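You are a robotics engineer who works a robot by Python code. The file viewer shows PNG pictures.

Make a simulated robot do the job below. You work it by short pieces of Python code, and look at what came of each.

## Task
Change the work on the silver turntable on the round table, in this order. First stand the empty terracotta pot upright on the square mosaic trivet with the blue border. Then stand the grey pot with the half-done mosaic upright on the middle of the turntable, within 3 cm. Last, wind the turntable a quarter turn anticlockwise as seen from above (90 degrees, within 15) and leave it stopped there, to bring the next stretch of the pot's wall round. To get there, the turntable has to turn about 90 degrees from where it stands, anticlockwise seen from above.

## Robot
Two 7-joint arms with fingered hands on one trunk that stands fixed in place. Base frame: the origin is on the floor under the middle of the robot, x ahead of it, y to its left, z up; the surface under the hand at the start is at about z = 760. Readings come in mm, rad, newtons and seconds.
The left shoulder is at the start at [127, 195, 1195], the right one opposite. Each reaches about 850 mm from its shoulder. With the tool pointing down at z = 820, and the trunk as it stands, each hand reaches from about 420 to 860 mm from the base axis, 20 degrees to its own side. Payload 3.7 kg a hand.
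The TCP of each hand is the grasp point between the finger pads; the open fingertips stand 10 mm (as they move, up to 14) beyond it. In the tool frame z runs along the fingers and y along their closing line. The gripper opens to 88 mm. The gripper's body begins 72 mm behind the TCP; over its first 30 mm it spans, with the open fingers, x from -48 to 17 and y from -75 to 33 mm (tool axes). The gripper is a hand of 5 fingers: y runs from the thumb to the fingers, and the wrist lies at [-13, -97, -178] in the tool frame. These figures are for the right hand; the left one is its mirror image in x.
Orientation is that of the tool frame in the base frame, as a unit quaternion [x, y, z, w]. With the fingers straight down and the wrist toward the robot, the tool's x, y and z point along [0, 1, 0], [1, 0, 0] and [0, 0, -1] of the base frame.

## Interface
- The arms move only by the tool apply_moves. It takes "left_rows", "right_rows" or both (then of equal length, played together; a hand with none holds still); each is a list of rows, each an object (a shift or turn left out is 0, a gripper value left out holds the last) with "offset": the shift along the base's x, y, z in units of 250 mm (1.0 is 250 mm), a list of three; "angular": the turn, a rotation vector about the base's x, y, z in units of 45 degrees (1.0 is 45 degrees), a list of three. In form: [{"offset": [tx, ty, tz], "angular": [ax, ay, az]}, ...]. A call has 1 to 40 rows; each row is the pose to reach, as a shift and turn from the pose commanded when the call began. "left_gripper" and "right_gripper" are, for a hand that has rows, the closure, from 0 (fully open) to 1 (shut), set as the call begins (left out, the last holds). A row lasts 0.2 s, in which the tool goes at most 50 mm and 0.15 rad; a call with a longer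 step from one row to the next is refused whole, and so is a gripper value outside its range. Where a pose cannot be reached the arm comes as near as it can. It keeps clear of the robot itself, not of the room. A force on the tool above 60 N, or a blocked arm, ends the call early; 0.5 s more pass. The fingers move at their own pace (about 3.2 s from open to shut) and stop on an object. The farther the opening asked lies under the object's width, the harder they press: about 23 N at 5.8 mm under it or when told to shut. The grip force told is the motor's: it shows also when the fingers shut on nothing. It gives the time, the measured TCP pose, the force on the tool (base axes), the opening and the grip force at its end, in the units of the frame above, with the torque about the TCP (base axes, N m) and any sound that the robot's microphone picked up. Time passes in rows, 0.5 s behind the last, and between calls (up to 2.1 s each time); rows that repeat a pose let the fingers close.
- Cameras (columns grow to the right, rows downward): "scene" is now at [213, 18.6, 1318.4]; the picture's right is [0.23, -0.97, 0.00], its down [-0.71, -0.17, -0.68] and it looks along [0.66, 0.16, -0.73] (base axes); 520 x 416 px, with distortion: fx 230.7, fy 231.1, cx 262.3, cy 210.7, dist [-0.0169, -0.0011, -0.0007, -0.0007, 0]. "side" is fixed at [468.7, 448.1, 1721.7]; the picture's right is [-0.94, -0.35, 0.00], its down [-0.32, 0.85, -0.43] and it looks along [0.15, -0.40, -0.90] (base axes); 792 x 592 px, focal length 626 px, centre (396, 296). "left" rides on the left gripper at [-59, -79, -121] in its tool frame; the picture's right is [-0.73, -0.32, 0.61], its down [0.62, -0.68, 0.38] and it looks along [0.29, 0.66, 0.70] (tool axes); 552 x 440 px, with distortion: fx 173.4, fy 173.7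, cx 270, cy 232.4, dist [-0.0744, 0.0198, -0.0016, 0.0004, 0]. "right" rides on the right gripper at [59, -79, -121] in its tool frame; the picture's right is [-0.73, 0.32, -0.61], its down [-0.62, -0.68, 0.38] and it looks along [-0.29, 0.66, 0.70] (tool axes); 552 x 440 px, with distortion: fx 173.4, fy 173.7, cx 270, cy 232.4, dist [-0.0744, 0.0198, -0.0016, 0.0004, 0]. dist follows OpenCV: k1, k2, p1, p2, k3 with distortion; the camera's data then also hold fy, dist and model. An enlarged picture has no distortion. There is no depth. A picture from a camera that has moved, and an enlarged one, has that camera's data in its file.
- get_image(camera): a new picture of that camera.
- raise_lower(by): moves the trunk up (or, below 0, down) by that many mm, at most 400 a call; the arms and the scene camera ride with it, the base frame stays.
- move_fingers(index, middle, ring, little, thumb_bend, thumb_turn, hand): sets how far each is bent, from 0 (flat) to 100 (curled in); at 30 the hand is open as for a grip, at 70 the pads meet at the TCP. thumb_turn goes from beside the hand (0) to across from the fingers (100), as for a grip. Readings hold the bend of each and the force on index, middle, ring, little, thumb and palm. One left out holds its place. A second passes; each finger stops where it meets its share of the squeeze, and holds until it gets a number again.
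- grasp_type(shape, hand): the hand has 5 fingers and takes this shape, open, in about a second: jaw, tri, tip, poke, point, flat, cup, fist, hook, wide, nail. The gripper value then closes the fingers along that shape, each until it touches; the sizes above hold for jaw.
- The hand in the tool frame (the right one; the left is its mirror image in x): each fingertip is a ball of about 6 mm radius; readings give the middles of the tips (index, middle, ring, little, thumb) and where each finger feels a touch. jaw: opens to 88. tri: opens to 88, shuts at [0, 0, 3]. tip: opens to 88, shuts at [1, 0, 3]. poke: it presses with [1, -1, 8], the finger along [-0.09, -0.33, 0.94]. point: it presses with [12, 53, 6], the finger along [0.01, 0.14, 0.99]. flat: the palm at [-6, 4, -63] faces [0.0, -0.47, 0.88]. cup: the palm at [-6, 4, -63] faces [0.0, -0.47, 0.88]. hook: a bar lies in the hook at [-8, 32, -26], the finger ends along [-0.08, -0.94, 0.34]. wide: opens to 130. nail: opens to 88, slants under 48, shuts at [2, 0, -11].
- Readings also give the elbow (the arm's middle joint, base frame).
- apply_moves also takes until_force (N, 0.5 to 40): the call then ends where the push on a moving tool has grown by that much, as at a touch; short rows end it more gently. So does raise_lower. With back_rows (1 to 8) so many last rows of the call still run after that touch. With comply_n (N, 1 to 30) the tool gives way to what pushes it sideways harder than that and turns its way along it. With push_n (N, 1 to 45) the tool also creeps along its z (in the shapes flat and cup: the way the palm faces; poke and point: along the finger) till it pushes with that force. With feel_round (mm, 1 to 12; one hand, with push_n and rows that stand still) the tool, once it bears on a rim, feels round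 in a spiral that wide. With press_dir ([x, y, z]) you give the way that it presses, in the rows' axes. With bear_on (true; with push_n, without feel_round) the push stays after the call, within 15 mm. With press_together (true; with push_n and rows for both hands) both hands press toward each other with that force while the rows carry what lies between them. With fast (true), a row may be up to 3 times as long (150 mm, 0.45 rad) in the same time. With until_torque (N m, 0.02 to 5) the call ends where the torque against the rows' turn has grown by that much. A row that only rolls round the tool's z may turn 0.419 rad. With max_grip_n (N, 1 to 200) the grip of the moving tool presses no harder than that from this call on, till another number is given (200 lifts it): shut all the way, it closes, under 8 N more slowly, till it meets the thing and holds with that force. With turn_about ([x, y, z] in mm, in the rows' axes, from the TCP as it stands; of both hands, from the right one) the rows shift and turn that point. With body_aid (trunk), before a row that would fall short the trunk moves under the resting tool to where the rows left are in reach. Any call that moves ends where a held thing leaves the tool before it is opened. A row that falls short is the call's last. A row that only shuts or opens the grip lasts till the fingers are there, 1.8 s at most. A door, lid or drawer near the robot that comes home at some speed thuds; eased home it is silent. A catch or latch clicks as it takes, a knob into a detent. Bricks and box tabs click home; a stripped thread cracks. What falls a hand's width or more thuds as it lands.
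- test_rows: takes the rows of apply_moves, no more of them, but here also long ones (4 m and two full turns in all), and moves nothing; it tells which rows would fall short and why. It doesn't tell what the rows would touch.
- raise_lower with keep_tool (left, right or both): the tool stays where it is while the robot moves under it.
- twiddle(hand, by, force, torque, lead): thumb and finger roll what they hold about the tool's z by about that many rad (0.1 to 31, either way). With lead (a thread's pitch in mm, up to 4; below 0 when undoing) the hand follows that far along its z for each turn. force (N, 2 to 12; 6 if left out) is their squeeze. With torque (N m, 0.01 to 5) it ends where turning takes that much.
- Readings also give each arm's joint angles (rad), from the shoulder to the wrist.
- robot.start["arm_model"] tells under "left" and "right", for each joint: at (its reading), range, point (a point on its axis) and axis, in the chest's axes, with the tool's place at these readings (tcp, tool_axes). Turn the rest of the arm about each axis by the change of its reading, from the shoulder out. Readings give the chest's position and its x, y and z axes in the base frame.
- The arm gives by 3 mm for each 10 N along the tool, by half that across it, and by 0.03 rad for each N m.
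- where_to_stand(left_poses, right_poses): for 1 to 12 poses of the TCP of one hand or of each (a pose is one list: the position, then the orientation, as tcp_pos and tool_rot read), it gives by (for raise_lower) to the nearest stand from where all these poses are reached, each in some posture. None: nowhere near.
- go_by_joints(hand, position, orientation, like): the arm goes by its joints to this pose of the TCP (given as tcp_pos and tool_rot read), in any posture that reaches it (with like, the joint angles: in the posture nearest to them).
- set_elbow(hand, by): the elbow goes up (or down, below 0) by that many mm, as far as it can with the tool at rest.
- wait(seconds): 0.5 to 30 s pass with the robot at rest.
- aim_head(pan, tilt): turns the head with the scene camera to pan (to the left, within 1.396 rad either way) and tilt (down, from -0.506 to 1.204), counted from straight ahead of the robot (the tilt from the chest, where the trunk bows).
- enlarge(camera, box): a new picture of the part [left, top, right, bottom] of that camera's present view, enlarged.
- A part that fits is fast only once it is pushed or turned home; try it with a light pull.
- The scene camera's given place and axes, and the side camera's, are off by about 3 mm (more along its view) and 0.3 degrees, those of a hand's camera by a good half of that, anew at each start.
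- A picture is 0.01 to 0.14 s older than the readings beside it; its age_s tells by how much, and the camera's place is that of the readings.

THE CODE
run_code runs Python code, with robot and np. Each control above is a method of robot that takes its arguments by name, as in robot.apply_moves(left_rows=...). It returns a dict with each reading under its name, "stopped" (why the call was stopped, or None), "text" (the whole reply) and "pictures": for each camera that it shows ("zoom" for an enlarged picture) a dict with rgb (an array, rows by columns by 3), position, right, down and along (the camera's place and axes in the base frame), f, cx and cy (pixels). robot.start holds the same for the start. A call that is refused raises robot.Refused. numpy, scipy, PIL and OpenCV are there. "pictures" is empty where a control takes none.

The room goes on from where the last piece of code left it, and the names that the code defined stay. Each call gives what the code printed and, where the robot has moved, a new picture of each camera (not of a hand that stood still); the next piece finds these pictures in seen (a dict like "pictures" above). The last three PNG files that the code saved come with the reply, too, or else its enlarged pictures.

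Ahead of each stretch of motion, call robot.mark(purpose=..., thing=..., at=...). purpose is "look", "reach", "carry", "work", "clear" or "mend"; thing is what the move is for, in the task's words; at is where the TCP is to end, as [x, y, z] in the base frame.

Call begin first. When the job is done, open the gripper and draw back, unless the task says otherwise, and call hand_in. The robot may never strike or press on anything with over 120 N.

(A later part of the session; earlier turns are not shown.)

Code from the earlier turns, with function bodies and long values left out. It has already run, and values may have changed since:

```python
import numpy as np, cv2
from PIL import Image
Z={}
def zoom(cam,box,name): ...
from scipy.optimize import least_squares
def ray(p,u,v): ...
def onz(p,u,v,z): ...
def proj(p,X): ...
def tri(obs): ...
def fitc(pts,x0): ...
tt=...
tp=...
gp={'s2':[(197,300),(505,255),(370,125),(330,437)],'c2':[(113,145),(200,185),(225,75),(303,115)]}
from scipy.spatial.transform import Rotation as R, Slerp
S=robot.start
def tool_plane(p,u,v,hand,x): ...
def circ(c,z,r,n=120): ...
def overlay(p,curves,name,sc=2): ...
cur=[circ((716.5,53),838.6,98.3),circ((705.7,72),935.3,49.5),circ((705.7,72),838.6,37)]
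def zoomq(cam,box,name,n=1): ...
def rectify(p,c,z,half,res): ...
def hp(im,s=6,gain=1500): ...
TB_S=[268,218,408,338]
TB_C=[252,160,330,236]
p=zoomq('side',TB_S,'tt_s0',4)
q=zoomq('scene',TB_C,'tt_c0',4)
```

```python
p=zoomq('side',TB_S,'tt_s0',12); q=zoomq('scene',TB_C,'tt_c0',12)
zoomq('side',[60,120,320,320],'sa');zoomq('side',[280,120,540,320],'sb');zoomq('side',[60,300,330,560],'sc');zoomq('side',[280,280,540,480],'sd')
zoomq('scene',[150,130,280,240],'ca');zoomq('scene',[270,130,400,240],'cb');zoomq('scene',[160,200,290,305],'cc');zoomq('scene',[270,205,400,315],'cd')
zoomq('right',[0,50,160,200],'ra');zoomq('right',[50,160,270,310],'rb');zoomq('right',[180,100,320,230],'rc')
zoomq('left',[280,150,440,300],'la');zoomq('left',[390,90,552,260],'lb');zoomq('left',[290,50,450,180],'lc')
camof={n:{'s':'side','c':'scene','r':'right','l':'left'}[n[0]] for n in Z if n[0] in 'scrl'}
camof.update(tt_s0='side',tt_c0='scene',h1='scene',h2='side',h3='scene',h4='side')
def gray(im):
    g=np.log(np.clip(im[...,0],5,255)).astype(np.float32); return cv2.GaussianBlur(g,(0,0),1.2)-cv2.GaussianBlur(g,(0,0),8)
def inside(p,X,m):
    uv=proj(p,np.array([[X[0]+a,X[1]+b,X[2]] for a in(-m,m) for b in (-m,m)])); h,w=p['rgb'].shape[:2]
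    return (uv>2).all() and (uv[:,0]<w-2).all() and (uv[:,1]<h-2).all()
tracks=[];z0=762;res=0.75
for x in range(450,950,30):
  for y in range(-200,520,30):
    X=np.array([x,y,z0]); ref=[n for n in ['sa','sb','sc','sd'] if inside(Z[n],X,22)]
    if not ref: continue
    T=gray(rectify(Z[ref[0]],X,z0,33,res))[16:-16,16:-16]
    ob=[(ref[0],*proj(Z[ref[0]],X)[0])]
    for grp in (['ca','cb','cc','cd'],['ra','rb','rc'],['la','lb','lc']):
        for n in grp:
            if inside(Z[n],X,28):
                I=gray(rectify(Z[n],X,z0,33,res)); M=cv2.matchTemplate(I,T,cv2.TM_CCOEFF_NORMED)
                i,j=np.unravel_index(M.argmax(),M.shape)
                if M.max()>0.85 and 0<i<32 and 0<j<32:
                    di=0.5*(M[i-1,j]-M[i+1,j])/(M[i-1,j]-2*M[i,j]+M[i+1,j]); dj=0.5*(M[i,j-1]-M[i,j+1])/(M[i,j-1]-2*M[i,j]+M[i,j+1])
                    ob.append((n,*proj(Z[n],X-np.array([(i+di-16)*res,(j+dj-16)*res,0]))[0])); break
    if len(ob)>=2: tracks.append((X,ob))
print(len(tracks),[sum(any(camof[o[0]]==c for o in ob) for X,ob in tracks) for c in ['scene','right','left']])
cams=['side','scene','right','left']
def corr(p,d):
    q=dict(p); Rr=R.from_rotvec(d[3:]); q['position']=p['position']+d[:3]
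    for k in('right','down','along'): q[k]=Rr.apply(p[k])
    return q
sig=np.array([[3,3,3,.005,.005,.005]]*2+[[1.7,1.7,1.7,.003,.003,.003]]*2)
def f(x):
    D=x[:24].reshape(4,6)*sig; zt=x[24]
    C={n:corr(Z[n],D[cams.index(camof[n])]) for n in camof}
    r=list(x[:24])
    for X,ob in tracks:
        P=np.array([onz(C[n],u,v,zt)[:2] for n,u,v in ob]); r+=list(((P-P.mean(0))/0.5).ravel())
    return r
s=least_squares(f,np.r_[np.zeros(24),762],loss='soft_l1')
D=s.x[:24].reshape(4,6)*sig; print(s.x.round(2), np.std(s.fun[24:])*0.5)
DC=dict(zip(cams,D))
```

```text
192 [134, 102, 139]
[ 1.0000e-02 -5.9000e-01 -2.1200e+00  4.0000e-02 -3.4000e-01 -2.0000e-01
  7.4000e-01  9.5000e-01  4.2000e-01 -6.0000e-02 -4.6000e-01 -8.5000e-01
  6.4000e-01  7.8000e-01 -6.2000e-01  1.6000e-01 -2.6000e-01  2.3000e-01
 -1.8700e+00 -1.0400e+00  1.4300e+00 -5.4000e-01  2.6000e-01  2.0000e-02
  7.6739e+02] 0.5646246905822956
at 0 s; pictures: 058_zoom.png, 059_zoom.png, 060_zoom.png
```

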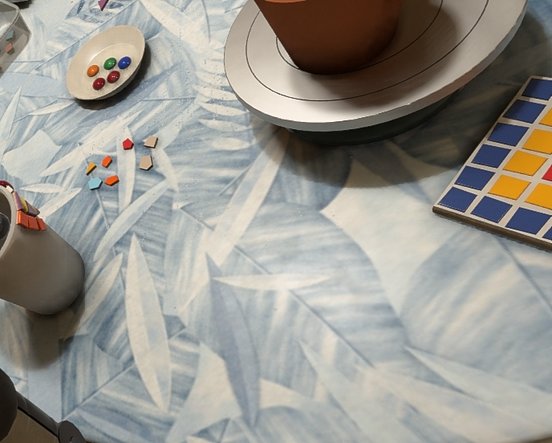

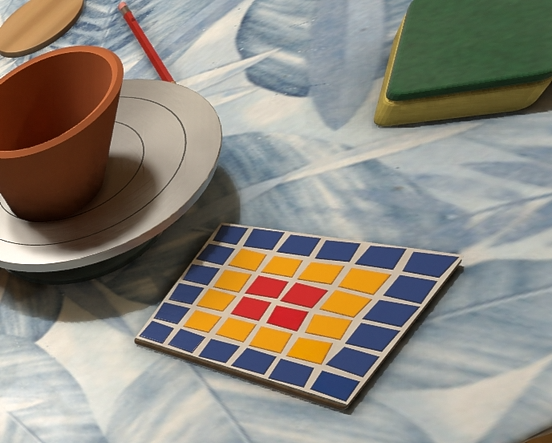

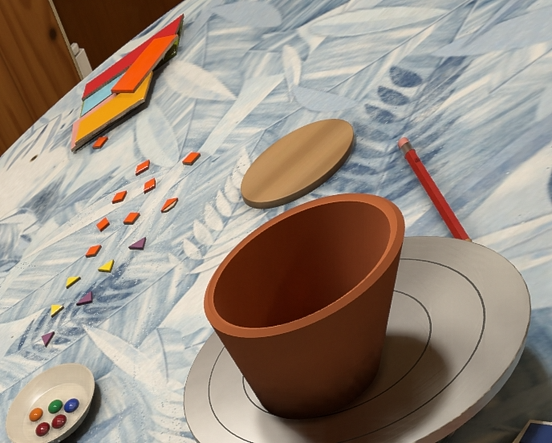

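```python
from scipy.ndimage import map_coordinates, gaussian_filter1d
def edgepts(p,c,z,r,w=3,mode='edge',angs=None,thr=0):
    im=p.get('avg',p['rgb'].astype(np.float32)); out=[]
    for a in np.radians(angs if angs is not None else np.arange(0,360,5)):
        rr=np.arange(r-w,r+w,0.1); X=np.c_[c[0]+rr*np.cos(a),c[1]+rr*np.sin(a),np.full(len(rr),z)]
        uv=proj(p,X); h,wd=im.shape[:2]
        if (uv<1).any() or (uv[:,0]>wd-2).any() or (uv[:,1]>h-2).any(): continue
        v=np.array([map_coordinates(im[...,k],[uv[:,1]-.5,uv[:,0]-.5],order=1) for k in range(3)])
        if mode=='edge': g=np.linalg.norm(gaussian_filter1d(v,3,order=1,mode='nearest'),axis=0)
        else: g=gaussian_filter1d(v.mean(0),5,order=2,mode='nearest')
        i=g.argmax()
        if 2<i<len(rr)-3 and g[i]>thr: out.append(uv[i])
    return np.array(out)
def ransac_c(p,pts,z,tol=0.4):
    P=np.array([onz(p,u,v,z)[:2] for u,v in pts]); best=None; rng=np.random.default_rng(0)
    def fit(Q):
        s=np.linalg.lstsq(np.c_[2*Q,np.ones(len(Q))],(Q**2).sum(1),rcond=None)[0]; return s[:2],np.sqrt(s[2]+s[:2]@s[:2])
    for i in range(400):
        c,r=fit(P[rng.choice(len(P),3,replace=False)]); m=abs(np.linalg.norm(P-c,axis=1)-r)<tol
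        if best is None or m.sum()>best.sum(): best=m
    c,r=fit(P[best]); return c,r,pts[best]
C={n:corr(Z[n],DC[camof[n]]) for n in camof}
Zs=Z; Z=C
print(fitc(tt,[700,50,838,98])[0],fitc(tp,[700,70,935,50])[0],fitc(gp,[750,410,900,50])[0])
a_tt=fitc(tt,[700,50,838,98])[0];a_tp=fitc(tp,[700,70,935,50])[0];a_gp=fitc(gp,[750,410,900,50])[0]
Z=Zs
CP={'ring':{},'tpin':{},'gpin':{}}
for n in ['tt_s0','tt_c0','r1','l1']:
    c,r,pp=ransac_c(C[n],edgepts(C[n],a_tt[:2],a_tt[2],79,6,'line',thr=0.15),a_tt[2]); CP['ring'][n]=pp; print('ring',n,c.round(1),round(r,1),len(pp))
    c,r,pp=ransac_c(C[n],edgepts(C[n],a_tp[:2],a_tp[2],43,3.5),a_tp[2]); CP['tpin'][n]=pp; print('tpin',n,c.round(1),round(r,1),len(pp))
for n in ['s2','c2']:
    c,r,pp=ransac_c(C[n],edgepts(C[n],a_gp[:2],a_gp[2],46,3.5),a_gp[2]); CP['gpin'][n]=pp; print('gpin',n,c.round(1),round(r,1),len(pp))
def onzv(p,uv,z):
    d=p['along']+np.outer((uv[:,0]-p['cx'])/p['f'],p['right'])+np.outer((uv[:,1]-p['cy'])/p['f'],p['down'])
    return p['position']+d*((z-p['position'][2])/d[:,2])[:,None]
def f(x):
    D=x[:24].reshape(4,6)*sig; zt=x[24]
    C={n:corr(Z[n],D[cams.index(camof[n])]) for n in camof}
    r=list(x[:24]*2)
    sc=np.linalg.norm(C['s1']['position']-C['c1']['position'])/np.linalg.norm(Z['s1']['position']-Z['c1']['position'])
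    for X,ob in tracks:
        P=np.array([onz(C[n],u,v,zt)[:2] for n,u,v in ob]); e=(P-P.mean(0)).ravel()/0.5/sc; r+=list(e/(1+e*e)**.25)
    for k,key in enumerate(CP):
        cc=x[25+4*k:29+4*k]
        for n,pp in CP[key].items():
            P=onzv(C[n],pp,cc[2]); r+=list((np.linalg.norm(P[:,:2]-cc[:2],axis=1)-cc[3])/0.7/sc)
    return r
s=least_squares(f,np.r_[np.zeros(24),762,a_tt[:3],79,a_tp[:3],43,a_gp[:3],46])
np.set_printoptions(suppress=True,linewidth=150)
D=s.x[:24].reshape(4,6)*sig; print(s.x[:24].reshape(4,6).round(2),s.x[24],s.x[25:].reshape(-1,4).round(1), np.std(s.fun[24:])*0.5,sep='\n')
DC=dict(zip(cams,D))
```

```text
[714.6  53.4 842.8  97.4] [703.9  71.9 939.2  49.1] [749.7 407.3 909.2  52.2]
ring tt_s0 [714.4  53.6] 78.5 59
tpin tt_s0 [704.2  71.8] 43.3 71
ring tt_c0 [713.9  52.9] 78.5 56
tpin tt_c0 [704.9  71.7] 43.2 72
ring r1 [714.  53.] 78.5 56
tpin r1 [705.   72.5] 43.2 72
ring l1 [713.8  53.6] 78.5 53
tpin l1 [704.4  71.4] 43.3 72
gpin s2 [750.6 407.5] 45.8 59
gpin c2 [751.  407.7] 45.8 48
[[ 0.22  0.28 -0.24  0.3  -0.49 -0.17]
 [ 0.24  0.78  0.51 -0.11 -0.58 -0.91]
 [ 0.92 -0.34 -1.33  0.16 -0.48  0.13]
 [-1.18 -0.26  1.17 -0.39  0.3   0.1 ]]
761.9233669901076
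[[718.8  52.6 837.5  79.5]
 [707.9  71.5 936.5  43.6]
 [755.2 410.7 905.6  46.3]]
0.24120558471496673
at 0 s; pictures: none, as the robot has not moved
```

```python
C={n:corr(Z[n],DC[camof[n]]) for n in camof}
ZT=761.9; TT=np.array([718.8,52.6,837.5]); TP=np.array([707.9,71.5,936.5]); GP=np.array([755.2,410.7,905.6])
Zs=Z;Z=C
cs=np.array([tri(o)[0] for o in ([('s1',480,274),('c3',338,97)],[('s1',709,276),('c3',401,322)],[('s1',720,488),('c3',129,352)],[('s1',479,487),('c3',101,121)])]);print(cs,cs.mean(0)); TV=cs.mean(0)
Z=Zs
for u,v in [(236,177),(352,118),(499,187)]:
    P=onz(C['s2'],u,v,902)-GP; print(np.degrees(np.arctan2(P[1],P[0])),np.hypot(*P[:2]))
cur=[circ(GP,GP[2],46.3),circ(GP,GP[2]-1,53),circ(GP,ZT+1,45)]
overlay(C['s2'],cur,'o1.png',1);overlay(C['c2'],cur,'o2.png')
cur=[circ(TT,TT[2],99.4),circ(TT,TT[2]-11,99.4),circ(TT,ZT,80),circ(TP,TP[2]-1,49.7),circ(TP,TT[2]+1,36)]
overlay(C['c1'],cur,'o3.png')
```

```text
[[621.1   1.2 772.2]
 [510.4 -39.1 771. ]
 [470.3  71.2 772.4]
 [581.8 110.6 771. ]] [545.9    35.975 771.65 ]
-16.852026064288392 57.029289426708324
-61.93748026512519 55.75211160877381
-126.45583990923043 56.577618533086664
at 0 s; pictures: o1.png, o2.png, o3.png
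```

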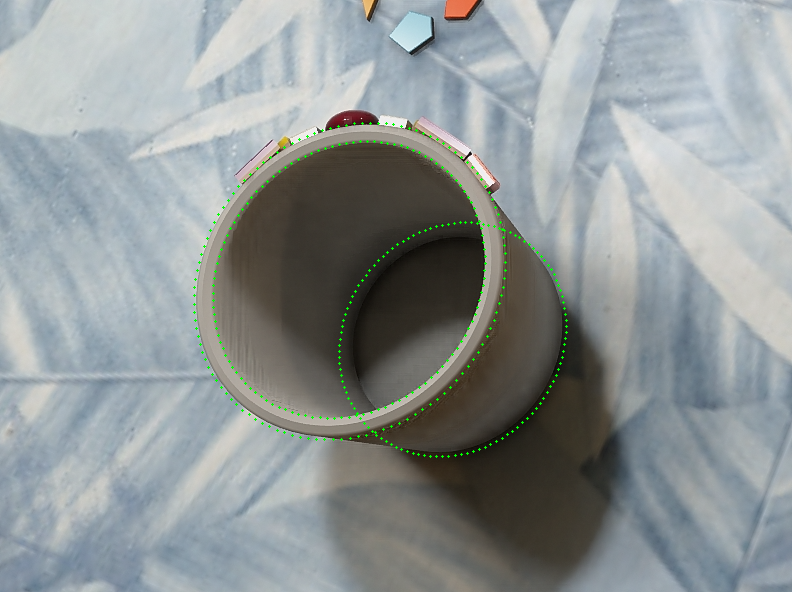

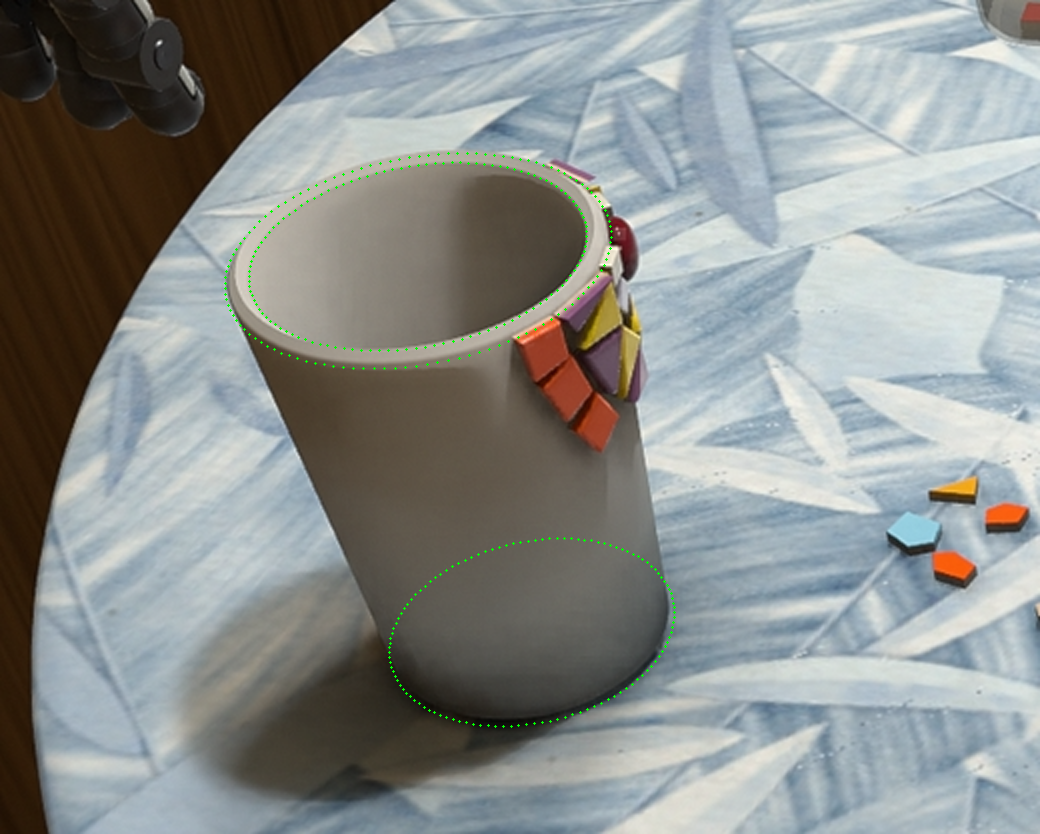

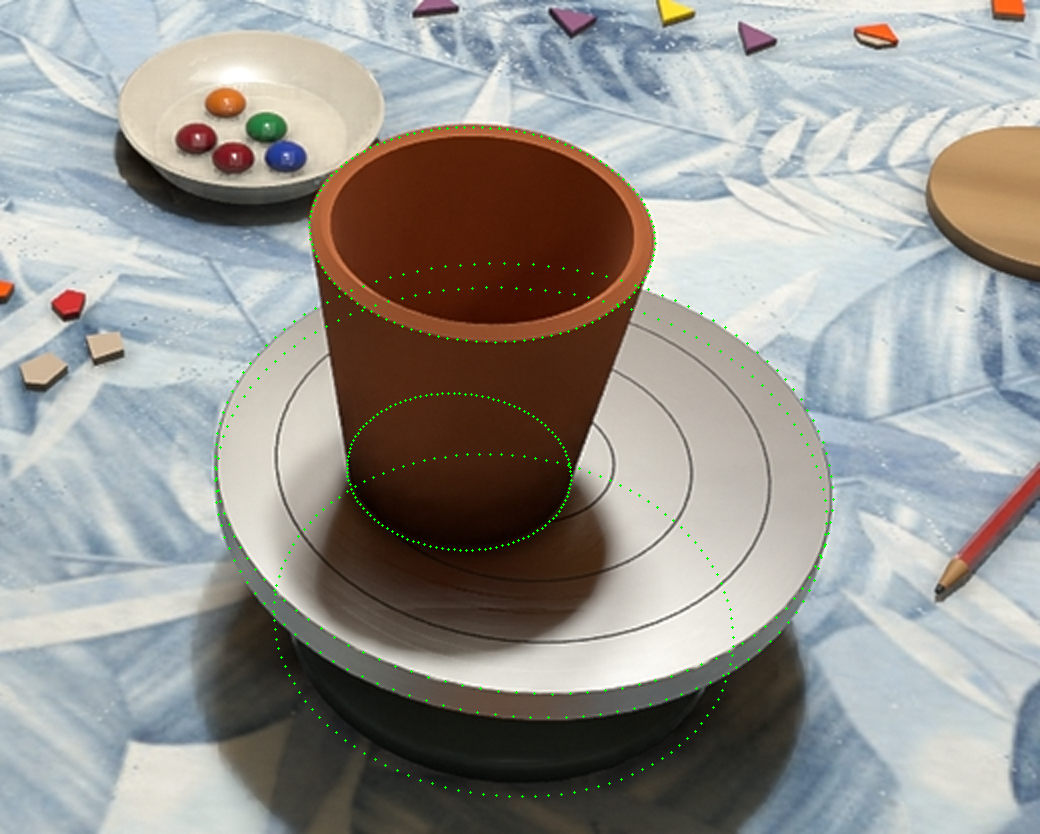

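```python
from scipy.interpolate import CubicSpline, PchipInterpolator
def ori(az,tilt=0,roll=0):
    # tool y at azimuth az; tilt>0: z leans toward -y (top of hand leans toward +y)
    R0=R.from_matrix(np.array([[0,1,0],[1,0,0],[0,0,-1]]).T)
    return R.from_euler('z',az,degrees=True)*R.from_euler('x',roll,degrees=True)*R.from_euler('y',tilt,degrees=True)*R0
def ev(az): return np.array([np.cos(np.radians(az)),np.sin(np.radians(az)),0])
up=np.array([0,0,1.])
CMD={h:(np.array(S[h+'_tcp_pos'],float),R.from_quat(S[h+'_tool_rot'])) for h in('left','right')}
def rows(h,poses,frm=None):
    p0,r0=frm or CMD[h]
    return [{'offset':((np.array(p)-p0)/250).tolist(),'angular':((r*r0.inv()).as_rotvec()/(np.pi/4)).tolist()} for p,r in poses]
def bez(P,t):
    P=[np.array(p,float) for p in P]
    while len(P)>1: P=[a+(b-a)*t for a,b in zip(P,P[1:])]
    return P[0]
def path(frm,ctrl,rot,step=40,astep=0.13,rfrac=(0,1),ease=0.6):
    p0,r0=frm; sl=Slerp([0,1],R.concatenate([r0,rot]))
    ts=np.linspace(0,1,400); B=np.array([bez([p0]+list(ctrl),t) for t in ts]); L=np.r_[0,np.cumsum(np.linalg.norm(np.diff(B,axis=0),axis=1))]+ts*1e-6
    for n in range(1,41):
        u=np.arange(n+1)/n; u=(1-ease)*u+ease*(3*u*u-2*u**3)
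        ps=[np.array([np.interp(a*L[-1],L,B[:,k]) for k in range(3)]) for a in u]
        rs=[sl(np.clip((a-rfrac[0])/(rfrac[1]-rfrac[0]),0,1)) for a in u]
        if max(np.linalg.norm(a-b) for a,b in zip(ps,ps[1:]))<=step and max((a*b.inv()).magnitude() for a,b in zip(rs,rs[1:]))<=astep: break
    return list(zip(ps,rs))[1:]
def show(r,h):
    print('t',r.get('t'),'stopped',r['stopped'])
    for k in r:
        if k.startswith(h) or k in('chest position',) or 'sound' in k: print(' ',k,r[k])
def go(h,poses,grip=None,**kw):
    a={h+'_rows':rows(h,poses)}
    if grip is not None: a[h+'_gripper']=grip
    r=robot.apply_moves(**a,**kw)
    CMD[h]=(np.array(poses[-1][0],float),poses[-1][1]) if not r['stopped'] else (np.array(r[h+'_tcp_pos'],float),R.from_quat(r[h+'_tool_rot']))
    print(r['text']); return r
print(ori(0,12).apply([0,0,1]))
for az in (50,70,90):
    g=TP+41.2*ev(az)-38*up; o=ori(az,12); pl=np.r_[TV[:2],771.7+61]+41.2*ev(75)
    print(az,g,robot.test_rows(right_rows=rows('right',[(g+70*up,o),(g,o),(g+30*up,o),(pl+90*up,ori(75,12)),(pl,ori(75,12))]))['text'])
for az in (10,20,30):
    g=GP+47*ev(az)-42*up; o=ori(az,9); pl=np.r_[TT[:2],837.5+102]+47*ev(-20)
    print(az,g,robot.test_rows(left_rows=rows('left',[(g+70*up,o),(g,o),(g+100*up,o),(pl+30*up,ori(-20,9)),(pl,ori(-20,9))]))['text'])
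    print(robot.where_to_stand(left_poses=[list(g)+list(o.as_quat())])['text'])
```

```text
[-0.20791169  0.         -0.9781476 ]
50 [734.38284952 103.06103106 898.5       ] right hand would fall short: row 1, 2, 3, 4, 5 (row 1: joint 7 at its end (1 is at the shoulder); short by 35.0 mm and 0.087 rad; another posture of the arm reaches the last pose; with body_aid the robot looks for a place from which the rows are in reach)
right fingertips at the last pose, as now bent (base frame): [[563.0, 123.0, 821.0], [577.0, 121.0, 819.0], [591.0, 118.0, 822.0], [604.0, 115.0, 838.0], [543.0, 29.0, 842.0]]
70 [721.99122991 110.21533598 898.5       ] right hand would fall short: row 1, 2, 3, 4, 5 (row 1: joint 7 at its end (1 is at the shoulder); short by 84.0 mm and 0.297 rad; another posture of the arm reaches the last pose; with body_aid the robot looks for a place from which the rows are in reach)
right fingertips at the last pose, as now bent (base frame): [[563.0, 123.0, 821.0], [577.0, 121.0, 819.0], [591.0, 118.0, 822.0], [604.0, 115.0, 838.0], [543.0, 29.0, 842.0]]
90 [707.9 112.7 898.5] right hand would fall short: row 1, 2, 3, 4, 5 (row 1: joint 7 at its end (1 is at the shoulder); short by 122.0 mm and 0.559 rad; another posture of the arm reaches the last pose; with body_aid the robot looks for a place from which the rows are in reach)
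right fingertips at the last pose, as now bent (base frame): [[563.0, 123.0, 821.0], [577.0, 121.0, 819.0], [591.0, 118.0, 822.0], [604.0, 115.0, 838.0], [543.0, 29.0, 842.0]]
10 [801.48596439 418.86146435 863.6       ] left hand would fall short: row 1, 2, 3 (row 1: the arm is stretched; short by 6.0 mm and 0.0 rad; another posture of the arm reaches the last pose; with body_aid the robot looks for a place from which the rows are in reach)
left fingertips at the last pose, as now bent (base frame): [[807.0, 15.0, 930.0], [812.0, 27.0, 929.0], [817.0, 40.0, 932.0], [822.0, 52.0, 948.0], [717.0, 53.0, 946.0]]
by: -200.0
20 [799.36555318 426.77494674 863.6       ] left hand would fall short: row 1, 2, 3 (row 1: the arm is stretched; short by 4.0 mm and 0.0 rad; another posture of the arm reaches the last pose; with body_aid the robot looks for a place from which the rows are in reach)
left fingertips at the last pose, as now bent (base frame): [[807.0, 15.0, 930.0], [812.0, 27.0, 929.0], [817.0, 40.0, 932.0], [822.0, 52.0, 948.0], [717.0, 53.0, 946.0]]
by: -200.0
30 [795.90319398 434.2        863.6       ] left hand would fall short: row 2, 3 (row 2: the arm is stretched; short by 70.0 mm and 0.0 rad; another posture of the arm reaches the last pose; with body_aid the robot looks for a place from which the rows are in reach)
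left fingertips at the last pose, as now bent (base frame): [[807.0, 15.0, 930.0], [812.0, 27.0, 929.0], [817.0, 40.0, 932.0], [822.0, 52.0, 948.0], [717.0, 53.0, 946.0]]
by: -200.0
at 0 s; pictures: scene, side
```

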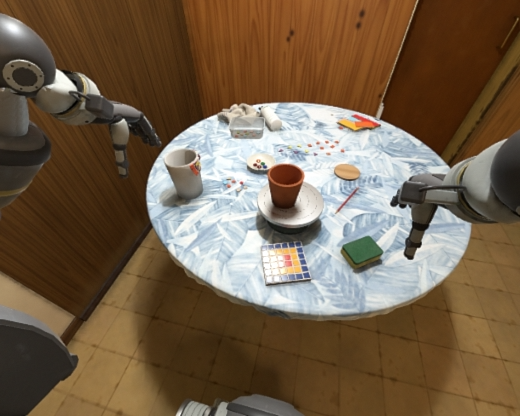

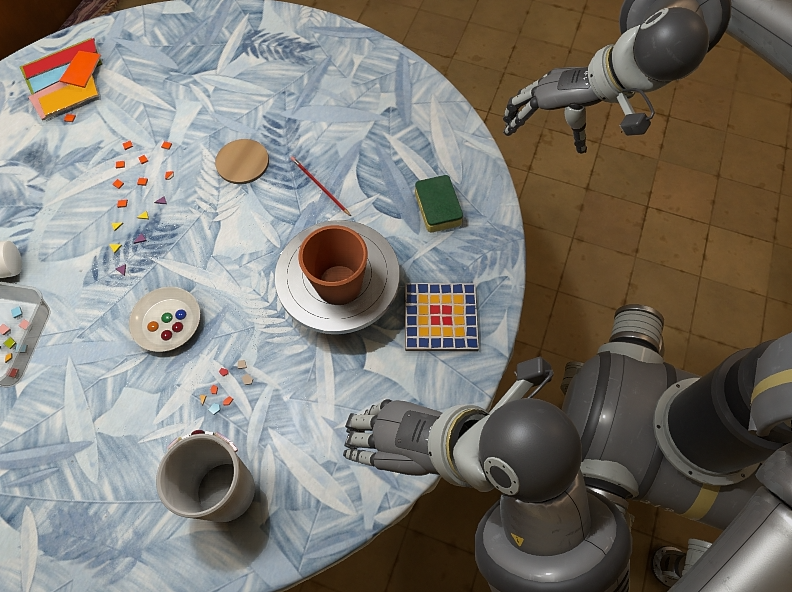

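```python
AM=S['arm_model']
def fk(h,q,chest):
    m=AM[h]; Rr=np.eye(3); t=np.zeros(3); pts=[]
    for i in range(7):
        a=np.array(m['axis'][i]); p=np.array(m['point'][i]); pts.append(Rr@p+t)
        Ri=cv2.Rodrigues(a/np.linalg.norm(a)*(q[i]-m['at'][i]))[0]
        t=t+Rr@(p-Ri@p); Rr=Rr@Ri
    cp,ca=chest; ca=np.array(ca).T
    return cp+ca@(Rr@np.array(m['tcp'])+t), R.from_matrix(ca@Rr@np.array(m['tool_axes']).T), np.array([cp+ca@p for p in pts])
CH=(np.array(S['chest position']),S['chest axes'])
def ik(h,p,r,q0,chest=None,w=3):
    chest=chest or CH; rg=np.array(AM[h]['range'])
    def f(q):
        a,b,_=fk(h,q,chest); return np.r_[a-p,300*(b*r.inv()).as_rotvec(),w*(q-q0)]
    s=least_squares(f,np.clip(q0,rg[:,0]+1e-3,rg[:,1]-1e-3),bounds=(rg[:,0],rg[:,1]),max_nfev=30)
    return s.x,np.linalg.norm(s.fun[:6])
def sim(h,poses,q0,chest=None,frm=None):
    q=np.array(q0); cur=frm or CMD[h]
    for p,r in poses:
        e=0
        for a,b in path(cur,[p],r,60,0.2,ease=0): q,ee=ik(h,a,b,q,chest); e=max(e,ee)
        cur=(p,r); P=fk(h,q,chest or CH)[2]; print('   ',q.round(2),'err',round(e,1),'elbow',P[3].round(),'wrist',P[5].round())
    return q
for az,az2 in ((0,0),(20,-15),(35,35)):
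    g=TP+41.2*ev(az)-38*up; o=ori(az,12); pl=np.r_[TV[:2],771.7+61]+41.2*ev(az2)
    ps=[(g+70*up,o),(g,o),(g+30*up,o),(pl+90*up,ori(az2,12)),(pl,ori(az2,12))]
    print(az,robot.test_rows(right_rows=rows('right',ps))['text']); sim('right',ps,S['right_joint angles'])
for az,az2 in ((-60,-75),):
    g=TP+41.2*ev(az)-38*up; o=ori(az,12); pl=np.r_[TV[:2],771.7+61]+41.2*ev(az2)
    ps=[(g+70*up,o),(g,o),(g+30*up,o),(pl+90*up,ori(az2,12)),(pl,ori(az2,12))]
    print(az,robot.test_rows(left_rows=rows('left',ps))['text']); sim('left',ps,S['left_joint angles'])
```

```text
0 every row is in reach
right fingertips at the last pose, as now bent (base frame): [[634.0, 41.0, 821.0], [635.0, 27.0, 819.0], [635.0, 13.0, 822.0], [637.0, 0.0, 838.0], [537.0, 36.0, 842.0]]
    [ 1.64 -0.1  -1.19  0.72 -2.31  1.36 -2.37] err 0.1 elbow [ 450. -132. 1142.] wrist [ 691.   59. 1163.]
    [ 1.54 -0.14 -1.22  0.62 -2.34  1.23 -2.38] err 0.0 elbow [ 441. -120. 1112.] wrist [ 691.   59. 1093.]
    [ 1.58 -0.12 -1.21  0.67 -2.33  1.29 -2.37] err 0.0 elbow [ 445. -127. 1124.] wrist [ 691.   59. 1123.]
    [ 1.38  0.29 -1.25  1.71 -2.41  1.66 -1.9 ] err 0.1 elbow [ 424. -261. 1061.] wrist [ 529.   23. 1117.]
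    [ 1.26  0.28 -1.34  1.6  -2.53  1.49 -1.9 ] err 0.0 elbow [ 405. -259. 1024.] wrist [ 529.   23. 1027.]
20 every row is in reach
right fingertips at the last pose, as now bent (base frame): [[632.0, 18.0, 821.0], [629.0, 5.0, 819.0], [626.0, -9.0, 822.0], [624.0, -22.0, 838.0], [537.0, 38.0, 842.0]]
    [ 1.64 -0.11 -1.17  0.68 -2.19  1.27 -2.75] err 0.1 elbow [ 450. -130. 1143.] wrist [ 697.   54. 1163.]
    [ 1.55 -0.15 -1.2   0.57 -2.22  1.13 -2.78] err 0.0 elbow [ 441. -117. 1114.] wrist [ 697.   54. 1093.]
    [ 1.58 -0.13 -1.19  0.63 -2.21  1.2  -2.76] err 0.0 elbow [ 445. -125. 1126.] wrist [ 697.   54. 1123.]
    [ 1.34  0.26 -1.21  1.71 -2.47  1.8  -1.69] err 0.1 elbow [ 421. -254. 1050.] wrist [ 527.   28. 1117.]
    [ 1.23  0.26 -1.3   1.6  -2.59  1.62 -1.68] err 0.0 elbow [ 401. -253. 1014.] wrist [ 527.   28. 1027.]
35 right hand would fall short: row 2 (row 2: joint 7 at its end (1 is at the shoulder); short by 15.0 mm and 0.0 rad; another posture of the arm reaches the last pose; with body_aid the robot looks for a place from which the rows are in reach)
right fingertips at the last pose, as now bent (base frame): [[615.0, 91.0, 821.0], [623.0, 80.0, 819.0], [632.0, 69.0, 822.0], [641.0, 59.0, 838.0], [538.0, 32.0, 842.0]]
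    [ 1.73 -0.1  -1.45  0.65 -1.79  1.14 -3.  ] err 0.9 elbow [ 453. -133. 1167.] wrist [ 701.   52. 1163.]
    [ 1.7  -0.12 -1.74  0.59 -1.58  0.94 -3.  ] err 4.6 elbow [ 449. -125. 1149.] wrist [ 696.   51. 1093.]
    [ 1.75 -0.11 -1.71  0.61 -1.57  0.99 -3.  ] err 2.0 elbow [ 452. -128. 1164.] wrist [ 699.   51. 1123.]
    [ 1.85  0.31 -1.83  1.69 -1.93  1.02 -2.24] err 0.1 elbow [ 451. -269. 1195.] wrist [ 540.   16. 1117.]
    [ 1.7   0.27 -1.91  1.58 -2.08  0.9  -2.21] err 0.0 elbow [ 450. -256. 1142.] wrist [ 540.   16. 1027.]
-60 every row is in reach
left fingertips at the last pose, as now bent (base frame): [[564.0, -52.0, 821.0], [578.0, -49.0, 820.0], [592.0, -46.0, 822.0], [604.0, -44.0, 839.0], [544.0, 43.0, 842.0]]
    [ 1.42  0.13 -0.71  0.97  0.96 -1.52 -0.51] err 0.0 elbow [ 440.  219. 1085.] wrist [ 710.   92. 1163.]
    [ 1.34  0.12 -0.73  0.9   0.93 -1.39 -0.57] err 0.0 elbow [ 429.  214. 1057.] wrist [ 710.   92. 1093.]
    [ 1.37  0.12 -0.72  0.94  0.94 -1.45 -0.54] err 0.0 elbow [ 434.  217. 1068.] wrist [ 710.   92. 1123.]
    [ 1.07  0.29 -0.79  1.75  0.99 -1.66 -0.31] err 0.0 elbow [376. 271. 987.] wrist [ 554.   55. 1117.]
    [ 0.95  0.3  -0.85  1.64  0.9  -1.47 -0.41] err 0.0 elbow [347. 274. 957.] wrist [ 554.   55. 1027.]
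at 0 s; pictures: scene, side
```

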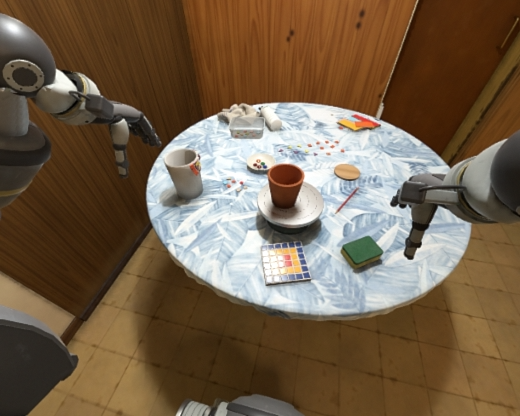

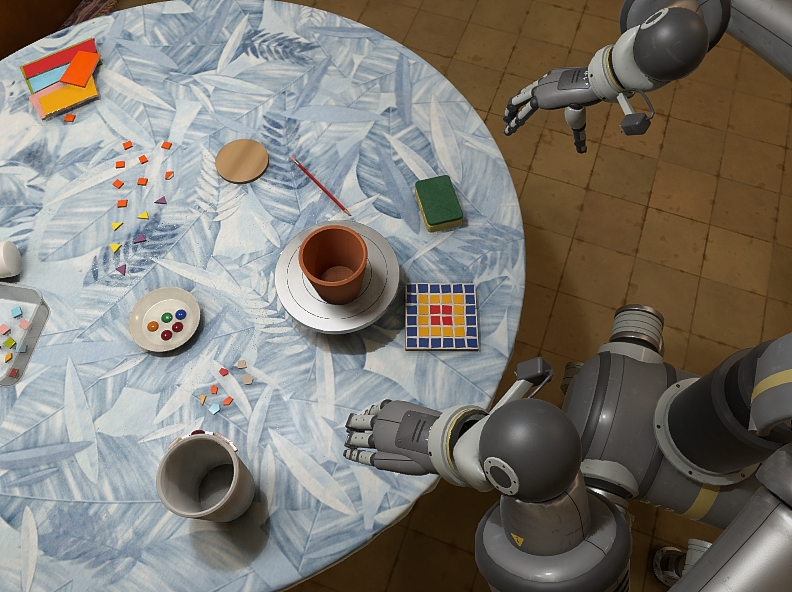

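```python
o=ori(10,9)
for dz in (0,100):
  for dx in (-60,-40,-20,0,20,40,60,90,120):
    g=GP+47*ev(10)-42*up+dx*ev(20)+dz*up
    print(dz,dx,robot.where_to_stand(left_poses=[list(g)+list(o.as_quat())])['text'], robot.test_rows(left_rows=rows('left',[(g,o)]))['text'][:110].replace('\n',' '))
for q4 in (0.035,0.2,0.4,0.6,0.8):
    q=np.array(S['left_joint angles']);q[3]=q4;P=fk('left',q,CH)[2];print(q4,np.linalg.norm(P[5]-P[1]))
```

```text
0 -60 by: -100.0 every row is in reach left fingertips at the last pose, as now bent (base frame): [[793.0, 401.0, 854.0], [792
0 -40 by: -200.0 every row is in reach left fingertips at the last pose, as now bent (base frame): [[812.0, 408.0, 854.0], [811
0 -20 by: -200.0 every row is in reach left fingertips at the last pose, as now bent (base frame): [[831.0, 415.0, 854.0], [829
0 0 by: -200.0 left hand would fall short: row 1 (row 1: the arm is stretched; short by 19.0 mm and 0.017 rad; the last pose 
0 20 by: -200.0 left hand would fall short: row 1 (row 1: the arm is stretched; short by 39.0 mm and 0.017 rad; the last pose 
0 40 by: -200.0 left hand would fall short: row 1 (row 1: the arm is stretched; short by 59.0 mm and 0.017 rad; the last pose 
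0 60 by: -200.0 left hand would fall short: row 1 (row 1: the arm is stretched; short by 79.0 mm and 0.035 rad; the last pose 
0 90 by: -200.0 left hand would fall short: row 1 (row 1: the arm is stretched; short by 108.0 mm and 0.052 rad; the last pose
0 120 by: None left hand would fall short: row 1 (row 1: the arm is stretched; short by 137.0 mm and 0.07 rad; the last pose 
100 -60 by: -100.0 every row is in reach left fingertips at the last pose, as now bent (base frame): [[793.0, 401.0, 954.0], [792
100 -40 by: -200.0 every row is in reach left fingertips at the last pose, as now bent (base frame): [[812.0, 408.0, 954.0], [811
100 -20 by: -200.0 every row is in reach left fingertips at the last pose, as now bent (base frame): [[831.0, 415.0, 954.0], [829
100 0 by: -200.0 left hand would fall short: row 1 (row 1: the arm is stretched; short by 4.0 mm and 0.0 rad; the last pose is 
100 20 by: -200.0 left hand would fall short: row 1 (row 1: the arm is stretched; short by 24.0 mm and 0.017 rad; the last pose 
100 40 by: -200.0 left hand would fall short: row 1 (row 1: the arm is stretched; short by 43.0 mm and 0.035 rad; the last pose 
100 60 by: -200.0 left hand would fall short: row 1 (row 1: the arm is stretched; short by 62.0 mm and 0.035 rad; the last pose 
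100 90 by: None left hand would fall short: row 1 (row 1: the arm is stretched; short by 93.0 mm and 0.035 rad; the last pose 
100 120 by: None left hand would fall short: row 1 (row 1: the arm is stretched; short by 120.0 mm and 0.07 rad; no clear postu
0.035 640.9689411471825
0.2 642.8192664985052
0.4 639.210043784037
0.6 629.2243707511111
0.8 612.9624852728828
at 0 s; pictures: scene, side
```

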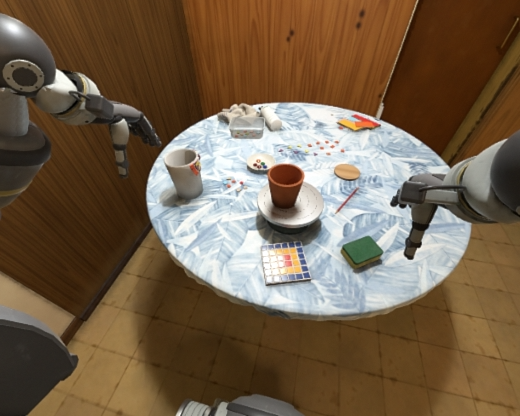

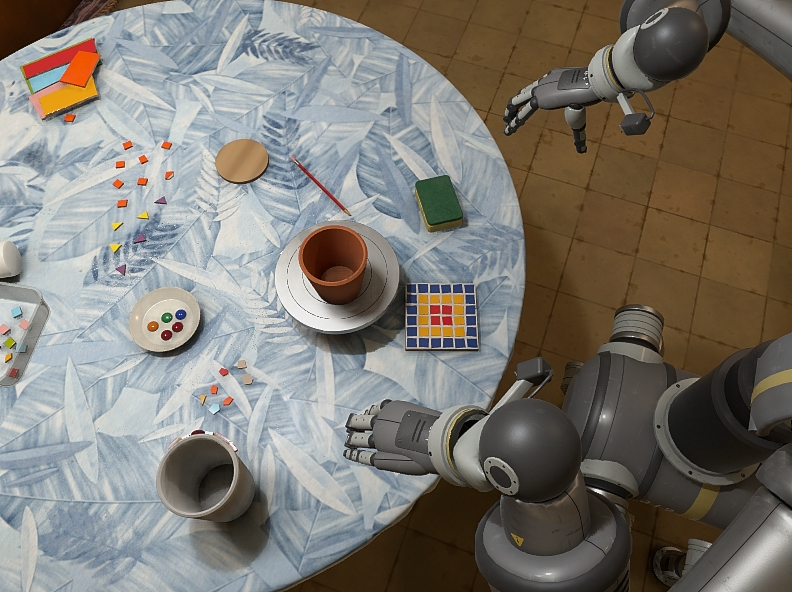

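```python
AZ1=-60; O1=ori(AZ1,12); G1=TP+41.2*ev(AZ1)-38*up
W1=np.cos(np.radians(8))*up+np.sin(np.radians(8))*ev(AZ1)
pre=G1+68*W1
robot.mark(purpose='reach',thing='empty terracotta pot',at=G1.tolist())
ps=path(CMD['left'],[pre+90*up-25*ev(AZ1),pre],O1,step=42)
print(len(ps))
r=go('left',ps,grip=0.5)
def zc(cam,box,name):
    p=zoomq(cam,box,name); camof[name]=cam
    C[name]=corr(p,DC[cam]) if cam in('side','scene') else p
    Image.fromarray(p['rgb']).save(name+'.png'); return C[name]
def around(cam,X,half,name):
    p=robot.get_image(camera=cam)['pictures'][cam]; u,v=proj(p,X)[0]; h,w=p['rgb'].shape[:2]
    return zc(cam,[int(max(0,u-half*1.25)),int(max(0,v-half)),int(min(w,u+half*1.25)),int(min(h,v+half))],name)
p=around('left',TP,110,'k1'); overlay(p,[circ(TP,TP[2],43.6)],'k1.png')
p=around('scene',TP,45,'k2')
```

```text
13
t: 3.0
left_tcp_pos: [732.5, 25.8, 966.2]
left_tool_rot: [0.961, 0.257, -0.026, -0.101]
left_contact_force: [0.0, 0.4, 0.4]
left_wrist_torque: [0.02, -0.02, -0.02]
left_grip_width: 44.2
left_finger_force: 0.0
left_shape: jaw
left_bend: [50.0, 50.0, 50.0, 50.0, 50.0, 100.0]
left_finger forces: [0.0, 0.0, 0.1, 0.0, 0.1, 0.0]
left_fingertips: [[-5.2, 28.4, 2.9], [9.3, 28.4, 2.8], [23.7, 28.3, -0.4], [35.9, 30.4, -10.1], [-0.3, -28.9, 2.0]]
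left_joint angles: [1.463, 0.133, -0.806, 0.929, 1.031, -1.464, -0.49]
left_elbow: [443.2, 218.3, 1095.8]
right_tcp_pos: [476.0, -138.9, 1053.4]
right_tool_rot: [0.707, 0.707, 0.0, -0.001]
right_contact_force: [0.6, -0.1, -0.3]
right_wrist_torque: [0.02, 0.0, -0.01]
right_grip_width: 87.7
right_finger_force: 0.1
right_shape: jaw
right_bend: [30.0, 30.0, 30.0, 30.0, 30.0, 97.0]
right_finger forces: [0.1, 0.0, 0.0, 0.0, 0.1, 0.0]
right_fingertips: [[6.1, 49.4, 1.5], [-9.2, 50.0, 2.6], [-23.4, 50.1, 0.1], [-35.8, 48.0, -15.2], [0.0, -50.3, 1.1]]
right_joint angles: [1.431, 0.887, -0.981, 2.506, -2.178, 1.85, -1.805]
right_elbow: [347.2, -437.5, 1122.4]
left joints allow a turn about the tool's z of: [0.349, -2.094]
trunk travel left (down, up): [-215.0, 201.0]
chest position: [106.5, 0.6, 1200.3]
chest axes: [[0.9663, 0.0, -0.2575], [0.0, 1.0, 0.0], [0.2575, 0.0, 0.9663]]
head pan, tilt: [0.236, 0.82]
at 3 s; pictures: scene, left, side, k1.png, k2.png
```

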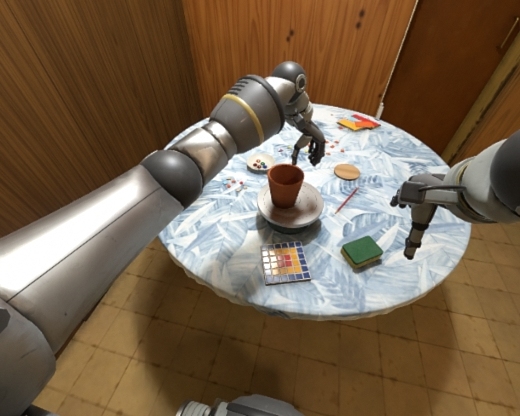

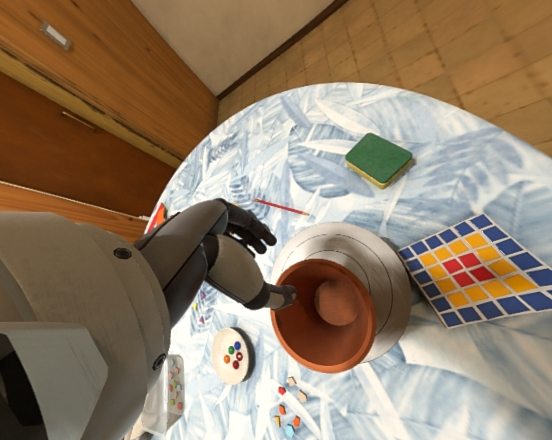

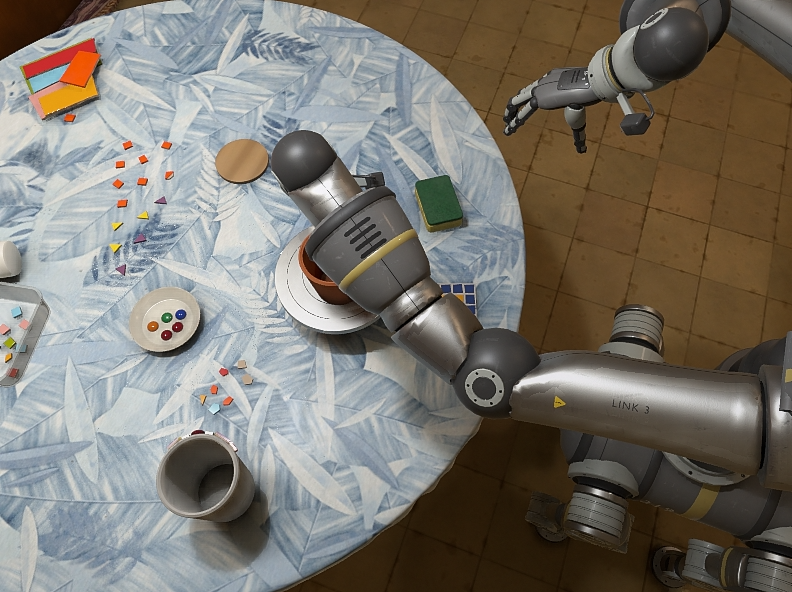

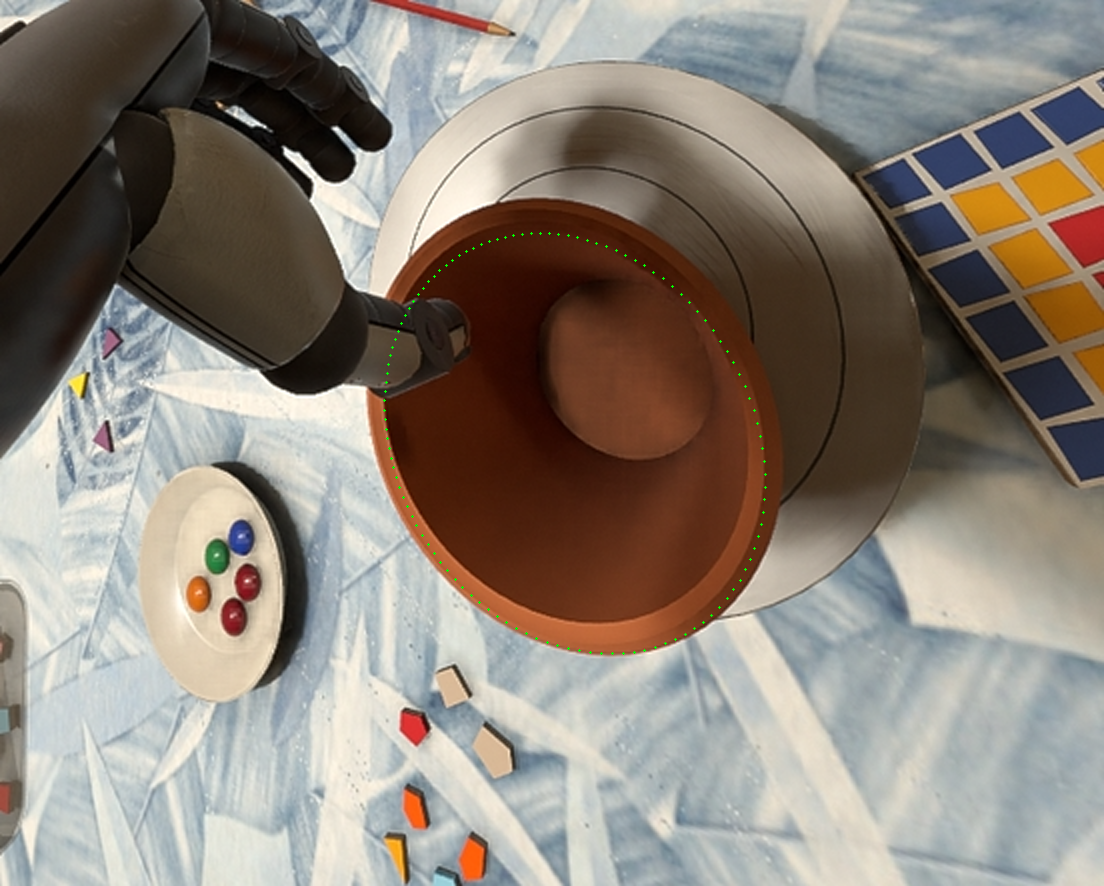

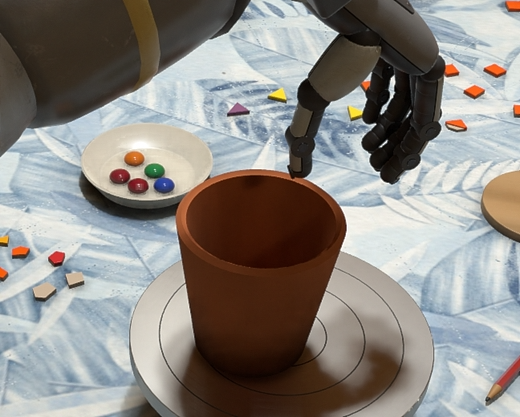

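```python
def basis(p): return np.array([p['right'],p['down'],p['along']]).T
def corr2(p,cam,d):
    M=basis(p)@basis(S['pictures'][cam]).T
    return corr(p,np.r_[M@d[:3],M@d[3:]])
k=corr2(Z['k1'],'left',DC['left'])
c,rr,pp=ransac_c(k,edgepts(k,TP[:2],TP[2],43.6,3.5),TP[2]);print(c,rr,len(pp)); pin=pp
c2,rr2,pp2=ransac_c(k,edgepts(k,TT[:2],TT[2],79.5,6,'line',thr=0.1),TT[2]);print(c2,rr2,len(pp2))
def tips(r,h): return np.array(r[h+'_tcp_pos'])+R.from_quat(r[h+'_tool_rot']).apply(r[h+'_fingertips'])
def balls(p,T,rad=6):
    out=[]
    for t in T:
        d=t-p['position'];d/=np.linalg.norm(d);a=np.cross(d,up);a/=np.linalg.norm(a);b=np.cross(d,a)
        out.append(np.array([t+rad*(a*np.cos(x)+b*np.sin(x)) for x in np.linspace(0,6.28,24)]))
    return out
overlay(k,[circ(TP,TP[2],43.6),circ(TT,TT[2],79.5)]+balls(k,tips(r,'left')),'o1.png')
p=zc('scene',[275,120,345,185],'k3')
overlay(p,[circ(TP,TP[2],43.6)]+balls(p,tips(r,'left')),'k3.png')
```

```text
[708.38035361  69.02337801] 43.250108873097716 34
[719.29373008  50.28257867] 78.86376926736513 42
at 3 s; pictures: o1.png, k3.png
```

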